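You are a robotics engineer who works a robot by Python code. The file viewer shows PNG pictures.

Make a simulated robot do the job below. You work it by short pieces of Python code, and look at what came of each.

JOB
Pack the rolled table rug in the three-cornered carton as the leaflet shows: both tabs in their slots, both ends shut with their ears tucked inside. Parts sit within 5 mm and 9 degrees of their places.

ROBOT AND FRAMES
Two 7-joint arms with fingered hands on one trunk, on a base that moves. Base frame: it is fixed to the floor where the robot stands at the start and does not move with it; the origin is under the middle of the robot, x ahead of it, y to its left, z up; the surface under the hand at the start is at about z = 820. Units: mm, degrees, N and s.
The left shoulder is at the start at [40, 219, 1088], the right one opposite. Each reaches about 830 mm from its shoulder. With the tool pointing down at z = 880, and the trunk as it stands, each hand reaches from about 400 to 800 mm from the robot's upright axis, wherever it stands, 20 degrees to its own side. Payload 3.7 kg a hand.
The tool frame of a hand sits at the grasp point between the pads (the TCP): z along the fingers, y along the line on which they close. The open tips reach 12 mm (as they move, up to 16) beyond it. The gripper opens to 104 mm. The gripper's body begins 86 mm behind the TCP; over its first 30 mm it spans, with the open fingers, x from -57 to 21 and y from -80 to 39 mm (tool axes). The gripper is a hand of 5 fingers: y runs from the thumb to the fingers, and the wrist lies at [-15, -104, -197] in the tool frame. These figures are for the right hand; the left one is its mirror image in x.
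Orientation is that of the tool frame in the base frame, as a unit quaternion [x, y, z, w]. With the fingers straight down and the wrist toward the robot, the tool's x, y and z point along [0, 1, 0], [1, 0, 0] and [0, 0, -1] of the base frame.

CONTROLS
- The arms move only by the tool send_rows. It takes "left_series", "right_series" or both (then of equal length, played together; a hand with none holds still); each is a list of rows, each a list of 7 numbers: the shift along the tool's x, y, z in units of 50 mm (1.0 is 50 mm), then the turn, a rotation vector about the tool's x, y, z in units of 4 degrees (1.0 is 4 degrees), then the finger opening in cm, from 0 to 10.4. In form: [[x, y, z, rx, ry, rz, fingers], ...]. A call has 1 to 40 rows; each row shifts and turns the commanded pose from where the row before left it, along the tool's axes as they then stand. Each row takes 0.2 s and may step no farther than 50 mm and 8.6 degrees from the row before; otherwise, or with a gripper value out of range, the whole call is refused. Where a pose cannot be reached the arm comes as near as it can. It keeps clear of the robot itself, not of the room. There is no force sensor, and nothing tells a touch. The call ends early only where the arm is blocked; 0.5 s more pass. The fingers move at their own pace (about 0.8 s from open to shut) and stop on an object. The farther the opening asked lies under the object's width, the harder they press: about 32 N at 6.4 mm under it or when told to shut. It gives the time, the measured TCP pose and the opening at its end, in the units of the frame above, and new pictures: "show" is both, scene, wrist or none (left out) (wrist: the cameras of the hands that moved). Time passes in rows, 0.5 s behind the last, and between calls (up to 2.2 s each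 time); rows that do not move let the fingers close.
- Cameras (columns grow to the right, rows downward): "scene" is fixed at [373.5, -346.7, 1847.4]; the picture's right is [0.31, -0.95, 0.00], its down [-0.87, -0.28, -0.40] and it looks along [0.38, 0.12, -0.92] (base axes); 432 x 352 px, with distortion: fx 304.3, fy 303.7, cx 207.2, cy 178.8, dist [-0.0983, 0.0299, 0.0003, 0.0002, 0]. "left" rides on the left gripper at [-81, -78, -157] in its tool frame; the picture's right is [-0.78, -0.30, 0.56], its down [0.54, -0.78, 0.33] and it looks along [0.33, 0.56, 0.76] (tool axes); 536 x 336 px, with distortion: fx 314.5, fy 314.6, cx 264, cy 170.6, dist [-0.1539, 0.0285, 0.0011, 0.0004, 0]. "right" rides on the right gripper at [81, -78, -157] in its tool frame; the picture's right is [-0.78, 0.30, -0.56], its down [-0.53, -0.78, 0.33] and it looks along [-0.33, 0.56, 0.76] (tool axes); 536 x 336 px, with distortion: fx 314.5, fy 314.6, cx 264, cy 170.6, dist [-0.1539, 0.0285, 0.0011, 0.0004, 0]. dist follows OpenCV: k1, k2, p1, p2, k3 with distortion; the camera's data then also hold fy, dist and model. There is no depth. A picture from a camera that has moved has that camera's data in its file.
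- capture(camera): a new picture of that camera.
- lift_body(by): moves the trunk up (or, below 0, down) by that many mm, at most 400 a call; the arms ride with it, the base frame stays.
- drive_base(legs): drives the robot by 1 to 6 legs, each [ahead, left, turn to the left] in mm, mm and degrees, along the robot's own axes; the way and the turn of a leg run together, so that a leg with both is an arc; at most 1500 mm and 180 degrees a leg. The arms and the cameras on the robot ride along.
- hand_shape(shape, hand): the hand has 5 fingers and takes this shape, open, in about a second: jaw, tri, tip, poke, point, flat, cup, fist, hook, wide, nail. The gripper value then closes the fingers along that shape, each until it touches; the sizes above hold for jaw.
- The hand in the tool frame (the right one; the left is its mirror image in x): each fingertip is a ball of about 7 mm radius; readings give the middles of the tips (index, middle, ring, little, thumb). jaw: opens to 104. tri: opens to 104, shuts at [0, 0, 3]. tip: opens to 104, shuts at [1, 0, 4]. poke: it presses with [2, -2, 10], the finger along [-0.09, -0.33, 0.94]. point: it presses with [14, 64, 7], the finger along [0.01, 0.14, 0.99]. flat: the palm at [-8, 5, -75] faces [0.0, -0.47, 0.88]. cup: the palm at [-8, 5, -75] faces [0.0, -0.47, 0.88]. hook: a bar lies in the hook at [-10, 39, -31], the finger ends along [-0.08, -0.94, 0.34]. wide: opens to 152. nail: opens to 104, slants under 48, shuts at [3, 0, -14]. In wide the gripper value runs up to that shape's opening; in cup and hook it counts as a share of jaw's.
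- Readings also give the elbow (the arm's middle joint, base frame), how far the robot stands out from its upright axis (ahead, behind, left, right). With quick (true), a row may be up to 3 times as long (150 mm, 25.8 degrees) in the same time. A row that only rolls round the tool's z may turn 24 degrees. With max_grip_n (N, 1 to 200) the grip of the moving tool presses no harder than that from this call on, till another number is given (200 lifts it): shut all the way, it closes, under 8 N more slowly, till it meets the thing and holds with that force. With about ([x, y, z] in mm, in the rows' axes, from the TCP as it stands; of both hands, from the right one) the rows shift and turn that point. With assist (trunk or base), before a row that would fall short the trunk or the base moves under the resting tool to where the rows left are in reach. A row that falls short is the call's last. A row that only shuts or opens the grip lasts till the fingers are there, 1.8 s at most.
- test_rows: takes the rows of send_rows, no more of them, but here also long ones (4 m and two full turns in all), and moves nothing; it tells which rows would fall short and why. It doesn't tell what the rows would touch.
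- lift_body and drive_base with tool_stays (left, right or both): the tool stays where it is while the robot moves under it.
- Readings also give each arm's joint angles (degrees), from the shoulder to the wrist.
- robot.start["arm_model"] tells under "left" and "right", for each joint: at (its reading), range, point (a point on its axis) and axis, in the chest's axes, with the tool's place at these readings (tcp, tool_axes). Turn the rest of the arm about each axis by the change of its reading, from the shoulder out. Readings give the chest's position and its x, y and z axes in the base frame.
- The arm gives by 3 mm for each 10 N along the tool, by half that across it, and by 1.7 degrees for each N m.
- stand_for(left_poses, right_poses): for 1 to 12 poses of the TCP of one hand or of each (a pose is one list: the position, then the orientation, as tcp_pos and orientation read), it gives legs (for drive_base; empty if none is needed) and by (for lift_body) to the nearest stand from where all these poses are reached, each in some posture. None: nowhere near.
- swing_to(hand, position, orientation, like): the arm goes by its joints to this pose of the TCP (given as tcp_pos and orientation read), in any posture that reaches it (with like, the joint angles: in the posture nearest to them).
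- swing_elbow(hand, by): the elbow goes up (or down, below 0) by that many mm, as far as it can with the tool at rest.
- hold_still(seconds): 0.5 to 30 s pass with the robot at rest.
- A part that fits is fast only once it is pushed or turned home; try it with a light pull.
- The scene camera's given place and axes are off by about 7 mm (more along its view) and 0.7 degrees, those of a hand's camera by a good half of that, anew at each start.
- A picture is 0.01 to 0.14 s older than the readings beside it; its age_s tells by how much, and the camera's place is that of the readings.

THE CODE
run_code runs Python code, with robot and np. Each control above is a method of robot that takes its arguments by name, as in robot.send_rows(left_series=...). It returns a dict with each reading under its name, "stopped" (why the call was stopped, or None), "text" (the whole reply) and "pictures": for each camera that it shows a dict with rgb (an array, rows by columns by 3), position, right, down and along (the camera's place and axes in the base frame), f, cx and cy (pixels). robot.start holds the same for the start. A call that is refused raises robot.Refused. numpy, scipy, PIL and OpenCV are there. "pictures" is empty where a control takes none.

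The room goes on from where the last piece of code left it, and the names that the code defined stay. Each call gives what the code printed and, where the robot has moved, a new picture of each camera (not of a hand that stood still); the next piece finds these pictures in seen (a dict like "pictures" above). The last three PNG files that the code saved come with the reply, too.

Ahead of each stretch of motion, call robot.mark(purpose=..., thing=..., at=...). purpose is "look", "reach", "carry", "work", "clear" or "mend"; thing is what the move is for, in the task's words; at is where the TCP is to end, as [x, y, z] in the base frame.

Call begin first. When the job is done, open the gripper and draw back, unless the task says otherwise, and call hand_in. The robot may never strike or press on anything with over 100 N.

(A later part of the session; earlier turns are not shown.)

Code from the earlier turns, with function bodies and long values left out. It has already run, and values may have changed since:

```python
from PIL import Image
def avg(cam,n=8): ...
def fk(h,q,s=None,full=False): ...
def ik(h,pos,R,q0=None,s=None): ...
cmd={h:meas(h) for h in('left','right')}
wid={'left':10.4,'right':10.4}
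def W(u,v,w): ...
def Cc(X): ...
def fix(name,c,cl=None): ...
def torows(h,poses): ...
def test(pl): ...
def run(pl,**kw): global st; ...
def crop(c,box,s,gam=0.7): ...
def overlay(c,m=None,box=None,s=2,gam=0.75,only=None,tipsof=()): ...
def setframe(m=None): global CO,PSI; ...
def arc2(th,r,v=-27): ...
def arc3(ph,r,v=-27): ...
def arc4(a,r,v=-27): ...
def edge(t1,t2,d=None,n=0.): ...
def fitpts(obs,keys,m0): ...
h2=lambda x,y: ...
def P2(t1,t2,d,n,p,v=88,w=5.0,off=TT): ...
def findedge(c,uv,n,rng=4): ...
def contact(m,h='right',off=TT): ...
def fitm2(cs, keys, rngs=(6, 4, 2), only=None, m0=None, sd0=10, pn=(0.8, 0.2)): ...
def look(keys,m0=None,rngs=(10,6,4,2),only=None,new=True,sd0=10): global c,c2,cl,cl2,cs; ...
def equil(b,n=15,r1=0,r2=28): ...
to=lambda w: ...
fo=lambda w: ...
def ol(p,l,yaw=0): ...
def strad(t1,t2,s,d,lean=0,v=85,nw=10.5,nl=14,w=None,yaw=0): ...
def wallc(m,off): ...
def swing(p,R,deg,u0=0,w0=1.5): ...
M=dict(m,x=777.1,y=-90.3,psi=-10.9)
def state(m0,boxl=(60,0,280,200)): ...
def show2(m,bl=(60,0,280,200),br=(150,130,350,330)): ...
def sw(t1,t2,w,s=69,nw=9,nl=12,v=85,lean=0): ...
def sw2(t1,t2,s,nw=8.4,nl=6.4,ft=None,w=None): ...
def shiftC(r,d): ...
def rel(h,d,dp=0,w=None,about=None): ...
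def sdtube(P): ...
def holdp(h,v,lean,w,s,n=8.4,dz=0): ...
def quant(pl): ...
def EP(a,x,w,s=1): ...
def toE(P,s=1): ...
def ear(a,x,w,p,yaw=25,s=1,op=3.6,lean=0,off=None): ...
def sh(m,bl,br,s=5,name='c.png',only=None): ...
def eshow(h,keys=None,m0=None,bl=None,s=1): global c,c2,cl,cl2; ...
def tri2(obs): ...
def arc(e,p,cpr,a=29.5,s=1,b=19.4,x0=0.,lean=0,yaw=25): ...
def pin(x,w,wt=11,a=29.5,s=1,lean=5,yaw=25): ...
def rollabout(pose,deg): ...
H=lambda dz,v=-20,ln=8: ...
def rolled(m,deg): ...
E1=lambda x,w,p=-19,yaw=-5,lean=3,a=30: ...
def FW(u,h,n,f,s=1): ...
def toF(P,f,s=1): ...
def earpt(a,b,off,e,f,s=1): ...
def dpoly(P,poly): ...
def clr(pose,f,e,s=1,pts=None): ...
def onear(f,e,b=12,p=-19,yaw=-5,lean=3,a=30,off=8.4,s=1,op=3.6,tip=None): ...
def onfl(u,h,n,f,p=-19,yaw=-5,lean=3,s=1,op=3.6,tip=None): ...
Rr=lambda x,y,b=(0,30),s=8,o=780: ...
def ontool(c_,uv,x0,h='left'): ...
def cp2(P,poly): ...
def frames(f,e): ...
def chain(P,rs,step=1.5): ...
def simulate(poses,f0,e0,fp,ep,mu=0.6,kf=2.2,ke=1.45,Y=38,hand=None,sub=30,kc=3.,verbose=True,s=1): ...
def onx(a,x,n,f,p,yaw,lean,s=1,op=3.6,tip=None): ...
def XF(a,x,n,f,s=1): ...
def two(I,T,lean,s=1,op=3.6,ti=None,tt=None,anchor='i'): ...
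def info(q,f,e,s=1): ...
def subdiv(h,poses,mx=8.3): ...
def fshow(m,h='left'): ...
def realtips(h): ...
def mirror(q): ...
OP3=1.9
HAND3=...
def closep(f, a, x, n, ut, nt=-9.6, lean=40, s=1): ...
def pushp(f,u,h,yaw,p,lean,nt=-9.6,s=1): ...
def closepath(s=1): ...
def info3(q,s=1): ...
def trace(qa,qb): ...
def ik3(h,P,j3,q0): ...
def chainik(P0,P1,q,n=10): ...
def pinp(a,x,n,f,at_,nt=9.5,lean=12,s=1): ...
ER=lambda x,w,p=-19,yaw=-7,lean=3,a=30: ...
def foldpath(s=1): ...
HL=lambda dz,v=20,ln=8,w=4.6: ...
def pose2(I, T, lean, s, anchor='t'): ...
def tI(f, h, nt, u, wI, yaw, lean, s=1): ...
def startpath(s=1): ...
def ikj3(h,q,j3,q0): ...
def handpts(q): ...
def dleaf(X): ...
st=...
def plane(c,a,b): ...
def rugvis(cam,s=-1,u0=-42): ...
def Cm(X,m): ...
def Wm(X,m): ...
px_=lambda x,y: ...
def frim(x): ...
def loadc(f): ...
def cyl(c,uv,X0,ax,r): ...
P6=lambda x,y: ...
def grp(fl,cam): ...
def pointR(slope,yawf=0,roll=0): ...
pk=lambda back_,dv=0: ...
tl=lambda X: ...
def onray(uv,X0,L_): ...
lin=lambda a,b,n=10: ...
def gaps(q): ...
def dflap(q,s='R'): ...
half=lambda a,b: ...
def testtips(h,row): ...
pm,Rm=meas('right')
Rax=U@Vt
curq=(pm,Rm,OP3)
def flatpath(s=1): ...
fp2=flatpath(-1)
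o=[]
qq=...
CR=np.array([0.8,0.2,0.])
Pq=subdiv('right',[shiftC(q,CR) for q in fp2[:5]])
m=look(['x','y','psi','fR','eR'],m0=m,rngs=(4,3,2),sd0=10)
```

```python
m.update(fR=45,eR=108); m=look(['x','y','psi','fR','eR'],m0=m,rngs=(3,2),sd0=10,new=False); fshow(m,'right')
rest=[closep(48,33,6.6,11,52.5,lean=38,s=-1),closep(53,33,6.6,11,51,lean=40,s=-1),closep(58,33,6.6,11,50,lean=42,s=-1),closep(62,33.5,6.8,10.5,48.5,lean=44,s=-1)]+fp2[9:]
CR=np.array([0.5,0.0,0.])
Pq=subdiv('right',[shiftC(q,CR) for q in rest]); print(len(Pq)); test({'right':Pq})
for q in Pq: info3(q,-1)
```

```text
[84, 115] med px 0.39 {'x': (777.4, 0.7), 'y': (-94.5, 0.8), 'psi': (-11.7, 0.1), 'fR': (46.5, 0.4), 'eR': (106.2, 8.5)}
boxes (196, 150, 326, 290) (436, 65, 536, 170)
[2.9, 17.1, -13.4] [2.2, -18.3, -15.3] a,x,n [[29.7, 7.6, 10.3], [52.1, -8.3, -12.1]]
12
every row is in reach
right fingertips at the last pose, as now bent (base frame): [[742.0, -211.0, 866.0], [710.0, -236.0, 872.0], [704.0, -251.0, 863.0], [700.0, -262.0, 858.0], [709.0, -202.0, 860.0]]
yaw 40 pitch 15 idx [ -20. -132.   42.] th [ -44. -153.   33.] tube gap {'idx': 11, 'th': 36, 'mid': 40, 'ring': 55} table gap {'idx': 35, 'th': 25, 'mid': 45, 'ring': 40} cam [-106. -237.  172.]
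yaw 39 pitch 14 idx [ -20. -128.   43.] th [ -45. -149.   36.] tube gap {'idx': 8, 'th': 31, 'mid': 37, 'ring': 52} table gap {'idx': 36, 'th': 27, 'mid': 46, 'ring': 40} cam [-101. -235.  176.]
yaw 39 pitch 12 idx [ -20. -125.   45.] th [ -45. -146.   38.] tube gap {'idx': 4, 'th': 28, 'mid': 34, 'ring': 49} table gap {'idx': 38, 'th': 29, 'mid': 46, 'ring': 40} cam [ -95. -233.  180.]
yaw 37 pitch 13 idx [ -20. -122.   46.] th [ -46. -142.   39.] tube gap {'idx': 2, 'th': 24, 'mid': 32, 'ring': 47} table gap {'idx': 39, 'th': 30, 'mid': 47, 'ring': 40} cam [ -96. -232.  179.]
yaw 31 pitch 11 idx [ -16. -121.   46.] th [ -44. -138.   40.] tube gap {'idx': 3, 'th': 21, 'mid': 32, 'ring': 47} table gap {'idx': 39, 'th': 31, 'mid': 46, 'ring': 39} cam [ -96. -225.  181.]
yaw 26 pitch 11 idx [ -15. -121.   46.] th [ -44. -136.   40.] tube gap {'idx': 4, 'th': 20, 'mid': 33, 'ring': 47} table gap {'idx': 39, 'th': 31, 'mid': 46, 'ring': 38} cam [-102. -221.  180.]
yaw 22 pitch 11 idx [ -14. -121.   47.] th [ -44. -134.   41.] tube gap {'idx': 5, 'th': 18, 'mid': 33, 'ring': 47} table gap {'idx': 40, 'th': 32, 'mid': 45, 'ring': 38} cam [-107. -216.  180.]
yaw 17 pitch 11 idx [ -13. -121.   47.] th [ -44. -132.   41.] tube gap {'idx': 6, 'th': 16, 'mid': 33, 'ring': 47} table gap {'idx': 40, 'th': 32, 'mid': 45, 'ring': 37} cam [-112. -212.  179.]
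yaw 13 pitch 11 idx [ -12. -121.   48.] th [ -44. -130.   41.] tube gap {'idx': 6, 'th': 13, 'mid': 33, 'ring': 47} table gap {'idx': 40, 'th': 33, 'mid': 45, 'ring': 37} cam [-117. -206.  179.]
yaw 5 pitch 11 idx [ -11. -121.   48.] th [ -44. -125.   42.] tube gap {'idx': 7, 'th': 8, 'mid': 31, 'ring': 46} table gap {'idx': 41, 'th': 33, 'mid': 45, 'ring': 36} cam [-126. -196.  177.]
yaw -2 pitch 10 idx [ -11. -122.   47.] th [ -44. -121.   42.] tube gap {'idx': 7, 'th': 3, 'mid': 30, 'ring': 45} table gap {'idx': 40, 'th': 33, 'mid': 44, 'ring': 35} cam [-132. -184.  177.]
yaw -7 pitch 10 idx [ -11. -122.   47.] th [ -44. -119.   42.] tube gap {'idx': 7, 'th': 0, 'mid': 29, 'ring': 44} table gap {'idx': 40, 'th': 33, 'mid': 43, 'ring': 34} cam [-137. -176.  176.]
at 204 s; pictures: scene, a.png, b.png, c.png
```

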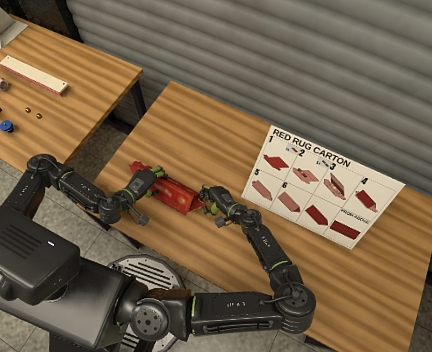

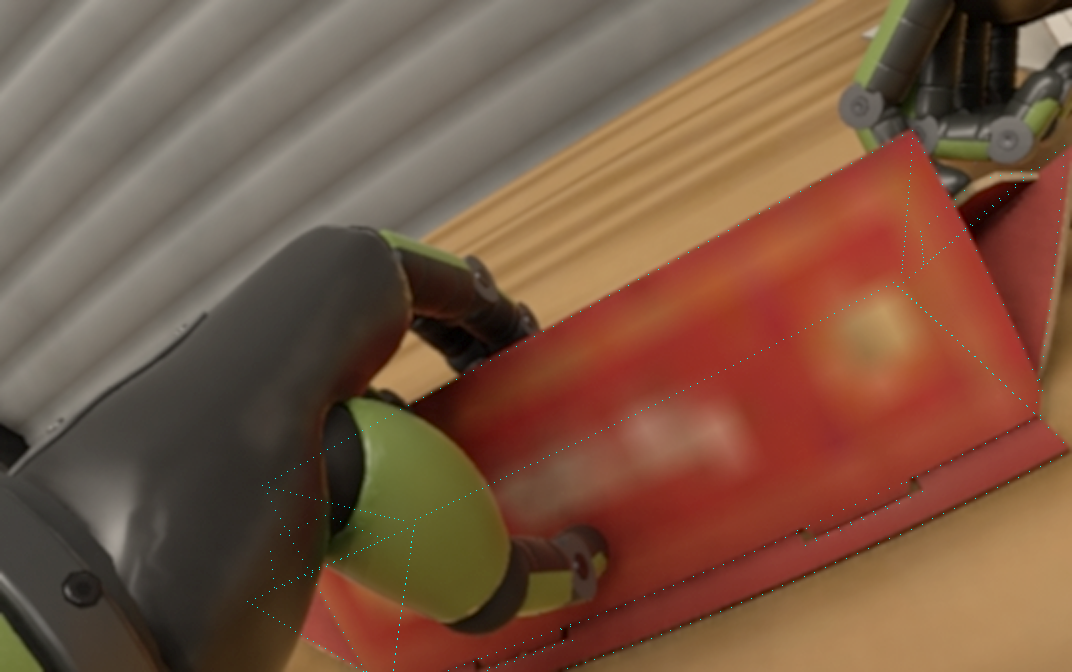

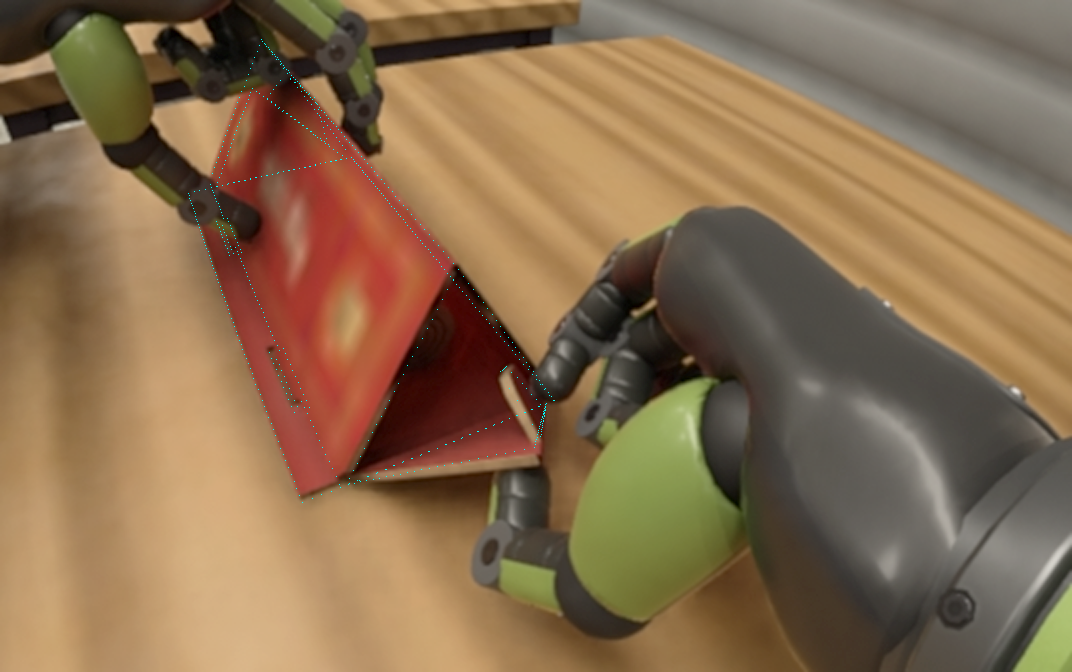

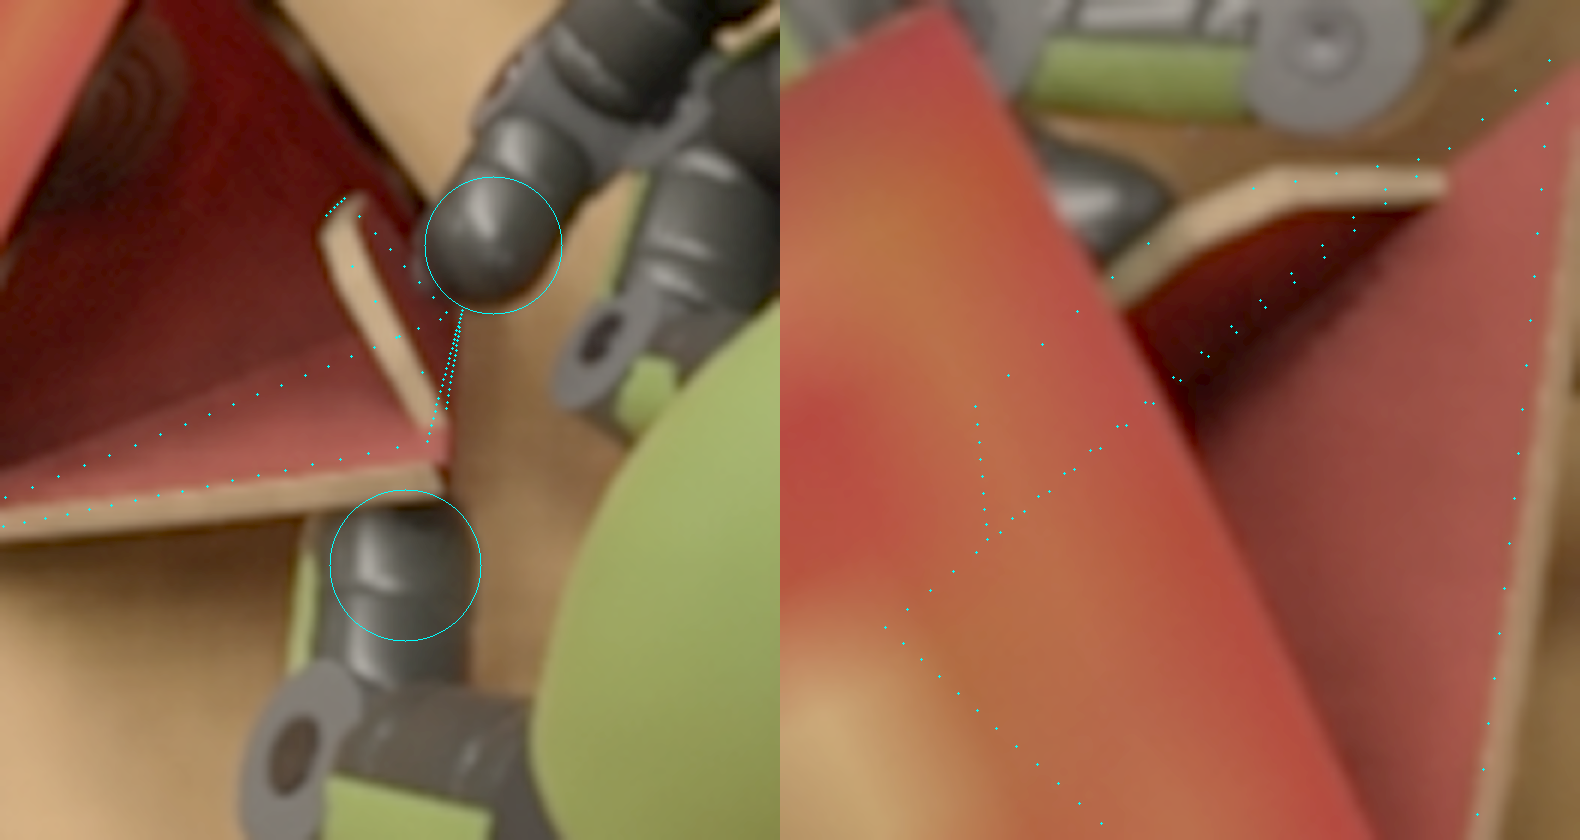

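```python
run({'right':Pq[:9]})
m=dict(M); m.update(fR=76,eR=92)
m=look(['x','y','psi','fR'],m0=m,rngs=(4,3,2),sd0=10); fshow(m,'right')
```

```text
t 206.4 stopped None
right C [ -28.4 -117.4   32.2] err [-0.6 -2.  -1.4] rot [ 0.2 -0.   0.1] w 18.4 q [-67. 107.  31. 122. 106.  13.  27.]
[83, 125] med px 0.41 {'x': (777.2, 0.7), 'y': (-95.2, 0.8), 'psi': (-11.7, 0.2), 'fR': (76.6, 0.3)}
boxes (196, 150, 326, 290) (436, 66, 536, 171)
[2.9, 17.1, -13.4] [2.8, -17.0, -15.4] a,x,n [[30.4, 15.0, -1.2], [43.5, -14.8, -11.4]]
at 206 s; pictures: scene, right, a.png, b.png, c.png
```

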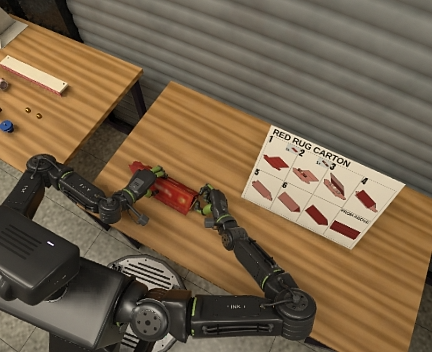

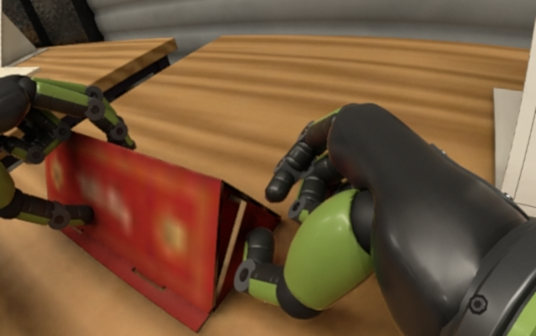

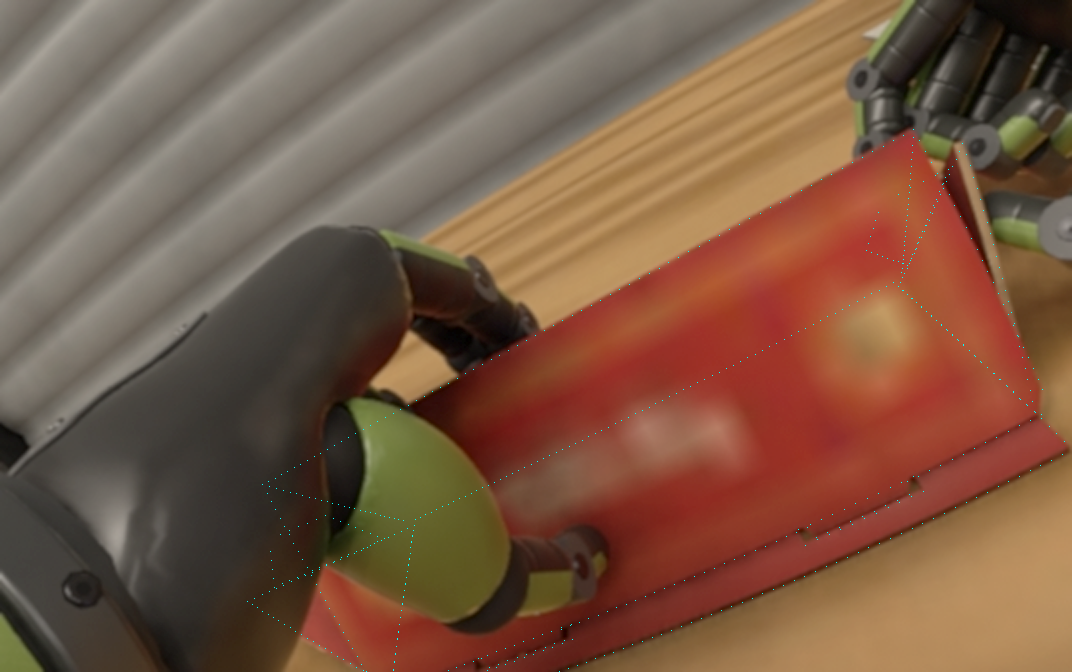

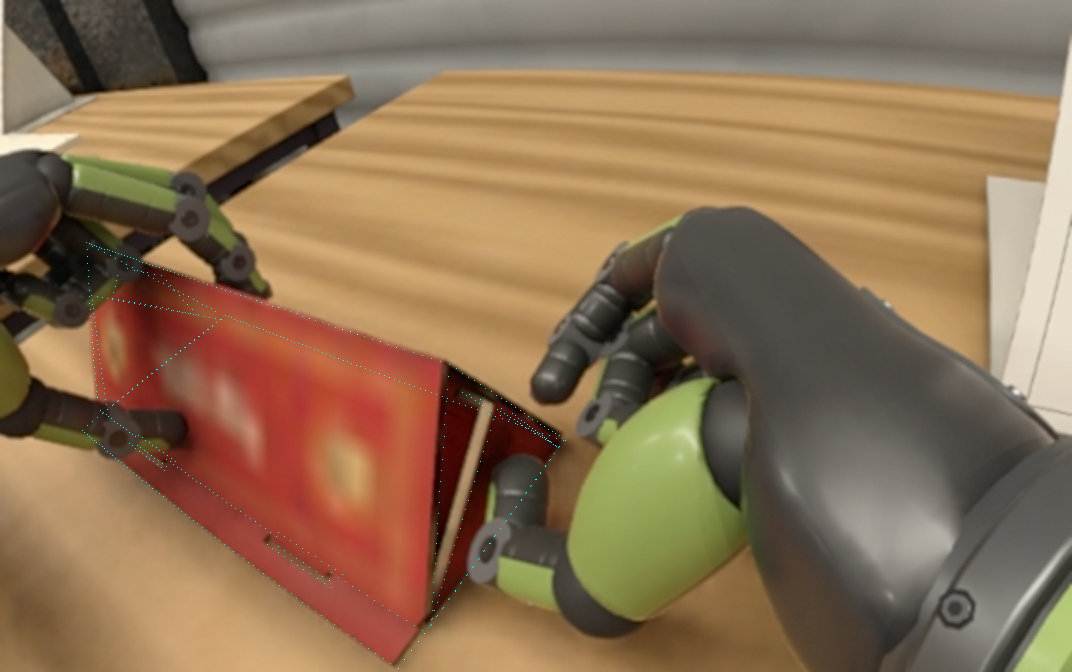

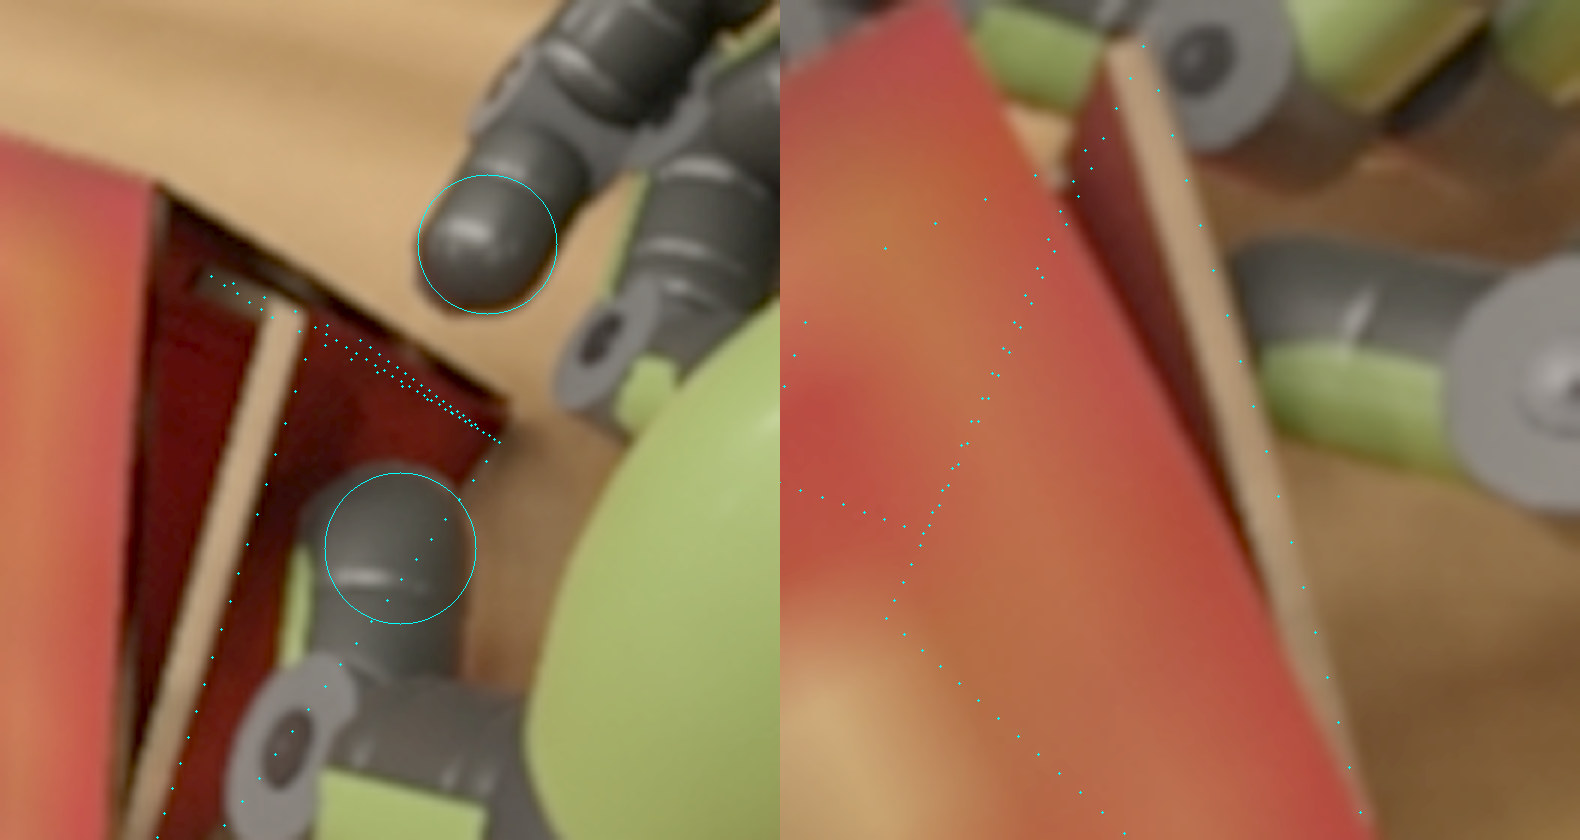

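```python
run({'right':Pq[9:]})
m=dict(M); m.update(fR=91,eR=88)
m=look(['x','y','psi','fR'],m0=m,rngs=(3,2),sd0=10); fshow(m,'right')
```

```text
t 207.6 stopped None
right C [ -24.1 -111.1   34.4] err [-0.  -1.2  0.3] rot [ 0.   0.4 -0.1] w 18.4 q [-62. 120.  16. 133. 139.  47.  11.]
[84, 92] med px 0.43 {'x': (778.5, 0.7), 'y': (-94.9, 0.8), 'psi': (-11.4, 0.2), 'fR': (85.4, 0.4)}
boxes (196, 150, 326, 290) (436, 66, 536, 171)
[2.9, 17.1, -13.4] [1.6, -16.7, -16.8] a,x,n [[29.8, 17.0, -8.0], [42.1, -14.7, -7.7]]
at 208 s; pictures: scene, right, a.png, b.png, c.png
```

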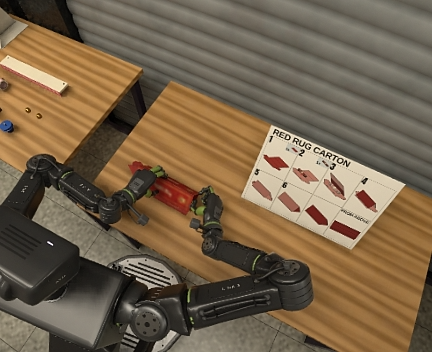

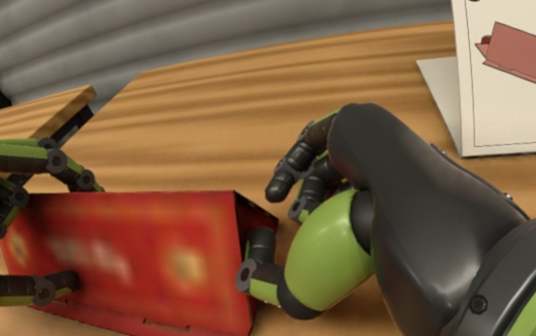

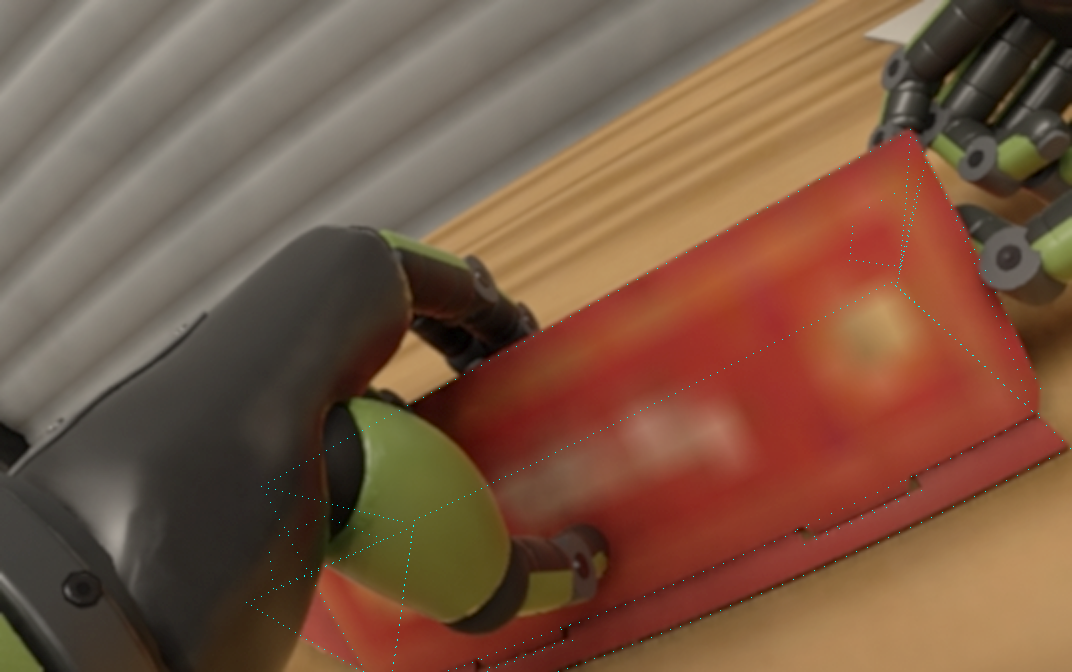

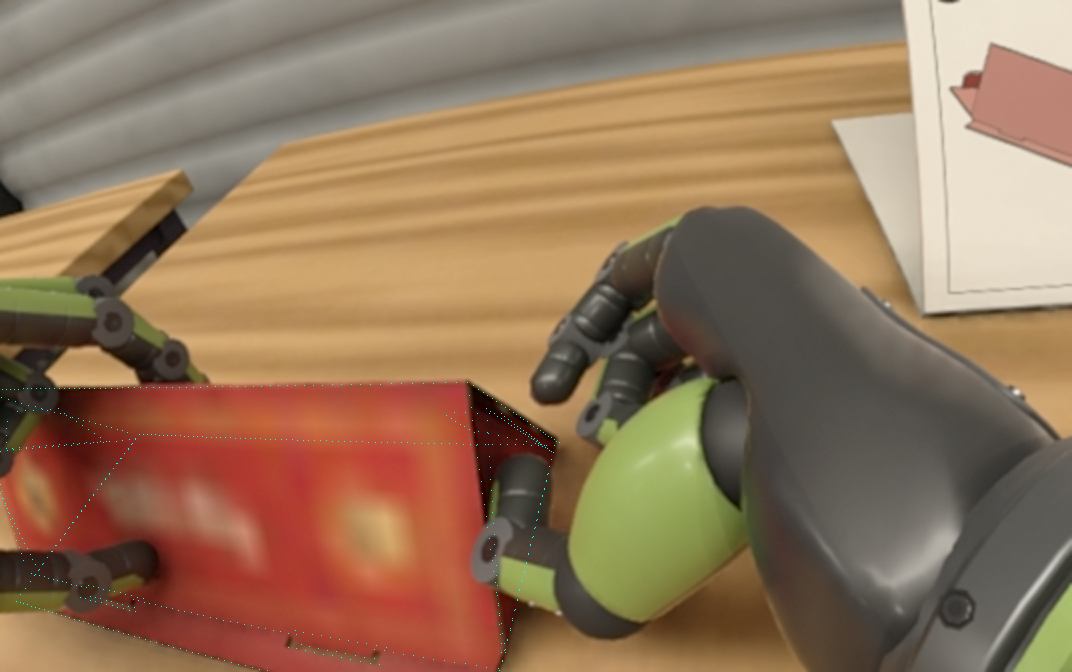

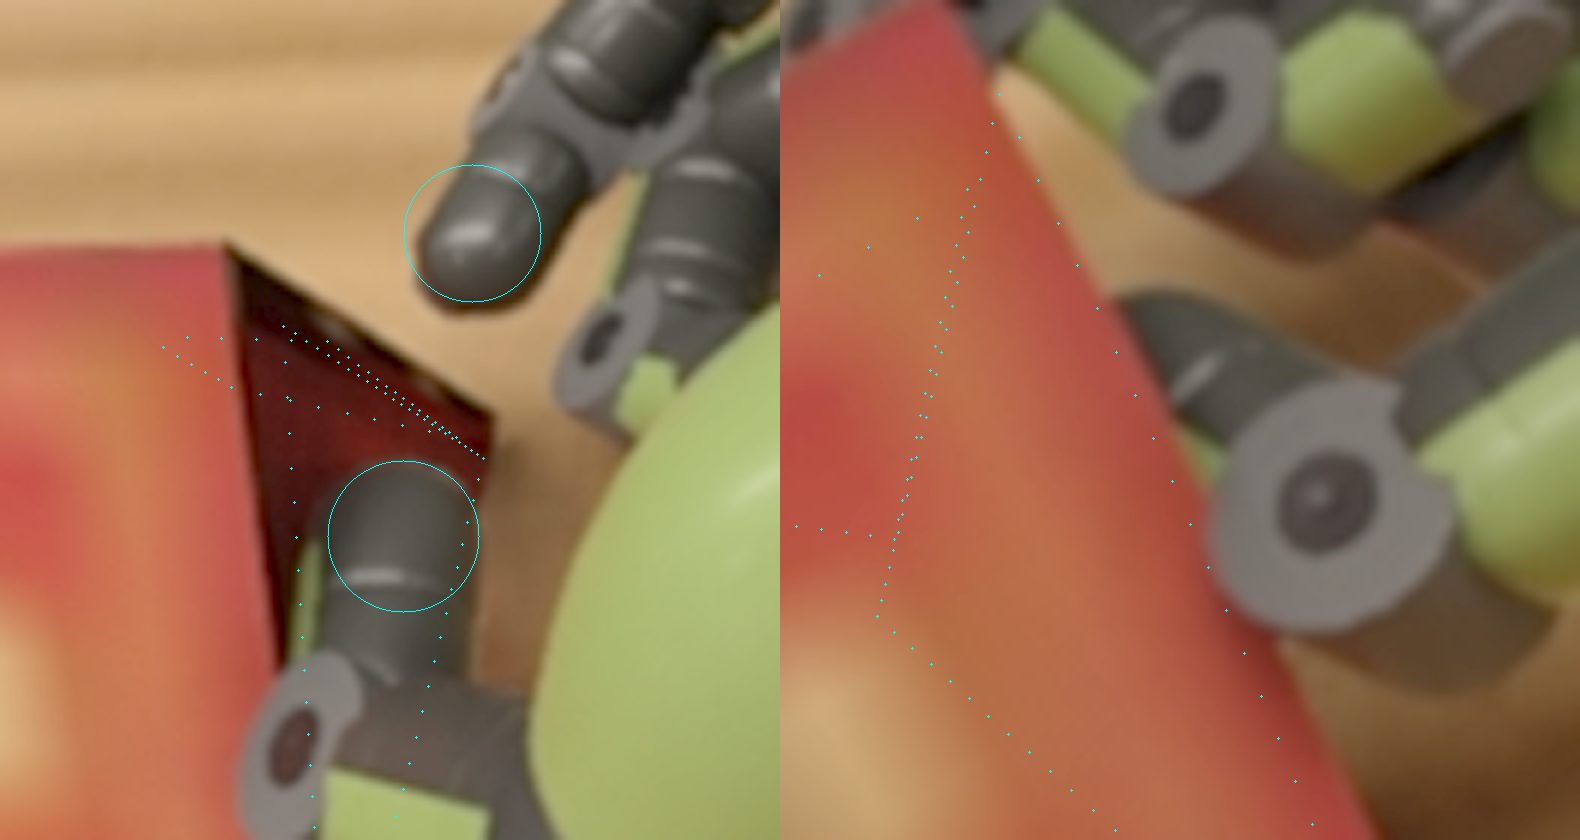

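```python
homeR=(cmd['right'][0].copy(),cmd['right'][1].copy(),OP3)
robot.mark(purpose='clear',thing='right end flap',at=[float(x) for x in shiftC(homeR,(0,-8,0))[0]])
run({'right':[shiftC(homeR,(0,-3,0)),shiftC(homeR,(0,-8,0))]})
cl=fix('left',avg('left',4)); c=fix('right',avg('right',6))
m2,(cl2,c2)=fitm2([cl,c],['x','y','psi'],(3,2),m0=m,only=['base','lid','wall','slotR'])
m2['fR']=90
Image.fromarray(np.hstack([crop(c2,(196,170,306,300),7,0.45),overlay(c2,m2,(196,170,306,300),7,0.45,only=['flapR'])])).save('c.png')
Image.fromarray(crop(cl2,(436,56,536,171),8,0.6)).save('b.png')
```

```text
t 209.1 stopped None
right C [ -24.7 -119.2   34. ] err [-0.7 -1.2 -0.1] rot [ 0.2  0.4 -0. ] w 18.5 q [-61. 118.  15. 132. 138.  45.  11.]
[79, 86] med px 0.5 {'x': (778.8, 0.7), 'y': (-95.5, 0.8), 'psi': (-11.4, 0.2)}
at 209 s; pictures: scene, right, c.png, b.png
```

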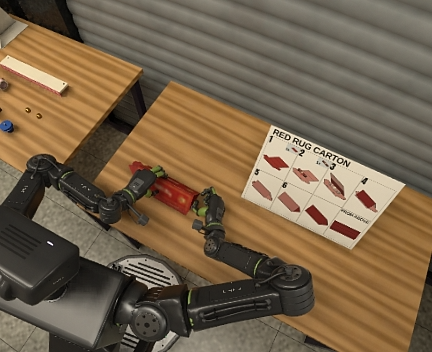

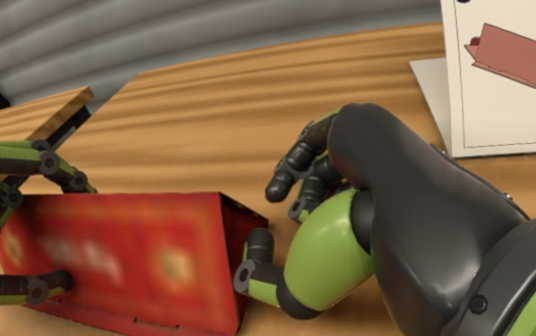

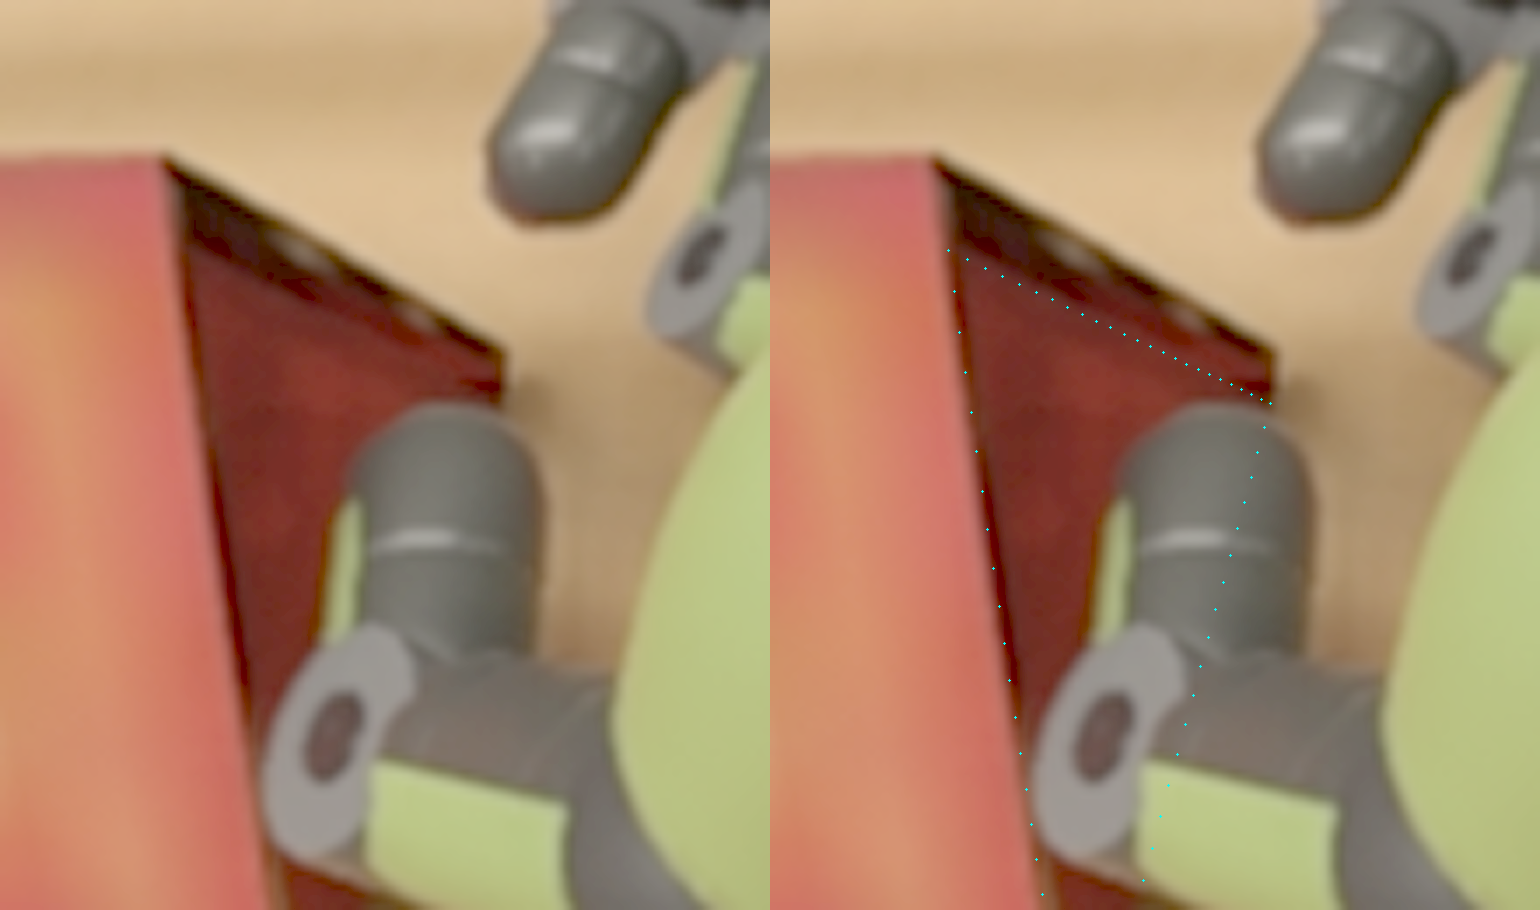

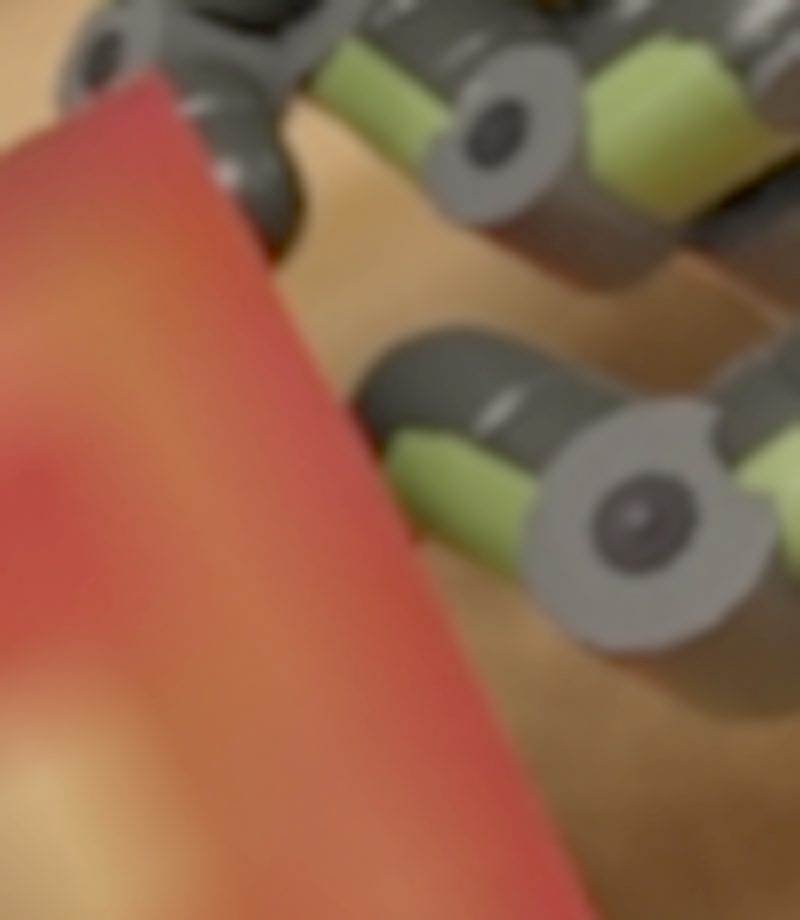

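```python
M.update(x=777.8,y=-94.6,psi=-11.55,fR=90,eR=88); setframe(M)
print('left now',Cc(cmd['left'][0]).round(1))
qq0=np.array(st['right_joint angles'],float)
for v_,ln in ((-20,8),(10,8),(10,14),(30,8)):
    hr=holdp('right',v_,ln,4.6,62,dz=0); up_=shiftC(hr,(0,-60,50))
    Pt=subdiv('right',[shiftC(homeR,(0,-25,20)),up_,shiftC(hr,(0,0,30)),hr]); print(len(Pt),robot.test_rows(right_series=torows('right',Pt))['text'].split('right fingertips')[0][:700])
    qq=qq0
    for q in Pt[::2]+Pt[-1:]: qq,e=ik('right',q[0],q[1],qq)
    print(qq.round(),round(e,1))
```

```text
left now [-54.2  20.8  39.2]
d 54.7 [-51.1 -20.8  49.2] pitch 26.6
10 right hand would fall short: row 4, 5, 6, 7, 8, 9 (row 4: joint 4, 5 at its end (1 is at the shoulder); short by 11.0 mm and 6.0 degrees; another posture of the arm reaches the last pose; with assist the robot looks for a place from which the rows are in reach)

[-63. 144.  23. 141. 161.  72. -26.] 77.7
d 54.7 [-51.1   9.2  49.2] pitch 26.6
10 right hand would fall short: row 4, 5, 6, 7, 8, 9 (row 4: joint 4, 5 at its end (1 is at the shoulder); short by 14.0 mm and 6.0 degrees; another posture of the arm reaches the last pose; with assist the robot looks for a place from which the rows are in reach)

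[-63. 144.  26. 140. 161.  68. -26.] 91.5
d 54.7 [-51.1   8.9  49.2] pitch 26.6
10 right hand would fall short: row 4, 5, 6, 7, 8, 9 (row 4: joint 4, 5 at its end (1 is at the shoulder); short by 9.0 mm and 4.0 degrees; another posture of the arm reaches the last pose; with assist the robot looks for a place from which the rows are in reach)

[-63. 144.  26. 140. 161.  67. -23.] 78.3
d 54.7 [-51.1  29.2  49.2] pitch 26.6
10 right hand would fall short: row 4, 5, 6, 7, 8, 9 (row 4: joint 2, 4, 5 at its end (1 is at the shoulder); short by 15.0 mm and 6.0 degrees; the last pose is in reach with the trunk moved by -50.0 mm; with assist the robot looks for a place from which the rows are in reach)

[-63. 144.  28. 139. 161.  65. -26.] 101.4
at 209 s; pictures: scene
```

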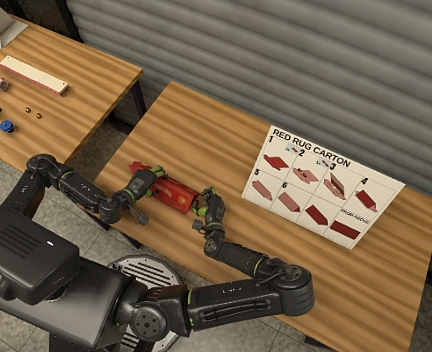

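```python
for v_,ln in ((-20,8),(-20,14),(-40,12),(0,12)):
    hr=holdp('right',v_,ln,4.6,62,dz=-8)
    for q0_ in ([-55,135,20,138,20,-80,140],[80,45,-110,135,20,-85,140],[0,50,-20,135,60,-85,100]):
        a,e=ik('right',hr[0],hr[1],np.array(q0_,float)); ab=shiftC(hr,(0,0,50)); b,e2=ik('right',ab[0],ab[1],a); print(v_,ln,a.round(),round(e,1),b.round(),round(e2,1),'elbow',Cc(fk('right',a,full=True)[2][3]).round())
# by rows, round through the wrist's straight position
hr=holdp('right',-25,12,4.6,62,dz=-8)
for A,B in [((W(-28,-150,62),ol(12,42,26),OP3),(W(-38,-120,92),ol(14,22,16),OP3)),((W(-28,-160,55),ol(11,42,30),OP3),(W(-35,-150,80),ol(10,22,18),OP3)),((W(-28,-175,50),ol(11,40,28),OP3),(W(-35,-165,70),ol(10,22,14),OP3))]:
    Pt=subdiv('right',[shiftC(homeR,(0,-20,8)),A,B,shiftC(hr,(0,-10,45)),hr]); print(len(Pt),robot.test_rows(right_series=torows('right',Pt))['text'].split('right fingertips')[0][:400])
    qq=qq0;o=[]
    for q in Pt: qq,e=ik('right',q[0],q[1],qq); o.append(f"({qq[0]:.0f},{qq[1]:.0f},{qq[2]:.0f},{qq[3]:.0f}|{qq[4]:.0f},{qq[5]:.0f},{qq[6]:.0f}{' !%.0f'%e if e>.5 else ''})")
    print(' '.join(o))
```

```text
d 54.7 [-51.1 -20.8  41.2] pitch 26.6
-20 8 [-63. 144.  43. 141.  19. -72. 136.] 51.2 [-63. 144.  54. 141.  30. -79. 129.] 35.1 elbow [-131. -354.  379.]
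-20 8 [  90.   28. -116.  137.   14. -104.  126.] 0.0 [  96.   30. -110.  141.   23. -105.  123.] 0.0 elbow [ -94. -305.  262.]
-20 8 [  34.   28.  -63.  137.  -17. -103.   72.] 0.0 [  40.   24.  -58.  141.  -11. -111.   67.] 0.0 elbow [-209. -326.   38.]
d 54.7 [-51.1 -21.1  41.2] pitch 26.6
-20 14 [-63. 144.  40. 141.  13. -70. 142.] 43.4 [-63. 144.  52. 141.  25. -76. 134.] 28.0 elbow [-131. -355.  378.]
-20 14 [  88.   33. -117.  139.    7.  -99.  127.] 0.0 [ 106.   29. -121.  141.   23.  -95.  135.] 7.0 elbow [-102. -332.  254.]
-20 14 [ 28.  31. -57. 139. -16. -94.  73.] 0.0 [  33.   23.  -51.  141.  -11. -104.   64.] 7.0 elbow [-233. -345.   28.]
d 54.7 [-51.1 -41.   41.2] pitch 26.6
-40 12 [-63. 144.  39. 141.  14. -72. 140.] 37.0 [-63. 144.  52. 141.  28. -79. 132.] 25.9 elbow [-131. -355.  378.]
-40 12 [  89.   36. -118.  141.    7.  -99.  126.] 0.0 [ 119.   22. -133.  141.   30.  -89.  146.] 14.7 elbow [-108. -347.  257.]
-40 12 [ 27.  33. -56. 141. -15. -95.  72.] 0.0 [  29.   20.  -45.  141.  -13. -105.   56.] 14.7 elbow [-238. -359.   33.]
d 54.7 [-51.1  -1.   41.2] pitch 26.6
0 12 [-63. 144.  43. 140.  16. -68. 139.] 56.2 [-63. 144.  53. 141.  26. -75. 132.] 38.5 elbow [-131. -354.  379.]
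0 12 [  89.   27. -116.  136.   11. -102.  127.] 0.0 [  94.   29. -109.  139.   20. -103.  124.] 0.0 elbow [ -93. -300.  256.]
0 12 [ 33.  26. -62. 136. -17. -99.  74.] 0.0 [  39.   22.  -58.  139.  -11. -108.   69.] 0.0 elbow [-214. -318.   32.]
d 54.7 [-51.1 -26.   41.2] pitch 26.6
13 right hand would fall short: row 9, 10, 11, 12 (row 9: joint 2, 4, 5 at its end (1 is at the shoulder); short by 11.0 mm and 3.0 degrees; another posture of the arm reaches the last pose; with assist the robot looks for a place from which the rows are in reach)

(-57,116,12,133|137,42,11) (-50,112,10,129|129,29,13) (-48,106,14,126|118,14,17) (-41,119,1,122|85,22,52) (-40,130,-4,118|72,32,66) (-34,135,-6,126|97,28,44) (-32,144,-7,133|124,31,23) (-29,144,0,139|157,31,-6) (-35,144,5,141|161,41,-10 !16) (-41,144,9,141|161,49,-12 !35) (-51,144,16,141|161,62,-17 !53) (-63,144,25,141|161,76,-25 !67) (-63,144,22,141|161,71,-23 !67)
15 right hand would fall short: row 12, 13, 14 (row 12: joint 4 at its end (1 is at the shoulder); short by 10.0 mm and 3.0 degrees; another posture of the arm reaches the last pose; with assist the robot looks for a place from which the rows are in reach)

(-57,116,12,133|137,42,11) (-51,112,10,129|129,30,13) (-50,106,14,126|117,16,18) (-43,116,3,122|87,21,50) (-42,126,-3,117|74,30,65) (-42,133,-6,113|65,38,72) (-36,131,-6,119|72,27,65) (-32,132,-6,125|90,20,48) (-30,144,-10,130|113,27,33) (-27,144,-7,135|139,24,9) (-32,144,1,140|161,36,-10 !7) (-39,144,6,141|161,46,-12 !29) (-49,144,14,141|161,59,-16 !51) (-63,144,25,141|161,76,-25 !67) (-63,144,22,141|161,71,-23 !67)
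14 right hand would fall short: row 11, 12, 13 (row 11: joint 4 at its end (1 is at the shoulder); short by 18.0 mm and 4.0 degrees; another posture of the arm reaches the last pose; with assist the robot looks for a place from which the rows are in reach)

(-57,116,12,133|137,42,11) (-50,112,9,129|129,30,13) (-47,106,11,126|119,17,16) (-41,113,2,122|89,19,46) (-39,124,-5,118|75,28,62) (-40,131,-9,114|67,35,69) (-32,128,-8,122|81,21,55) (-32,143,-13,129|112,30,34) (-28,144,-9,136|142,28,7) (-33,144,-1,141|161,40,-9 !7) (-39,144,5,141|161,48,-11 !30) (-50,144,13,141|161,60,-15 !51) (-63,144,25,141|161,76,-25 !67) (-63,144,22,141|161,71,-23 !67)
at 209 s; pictures: scene
```

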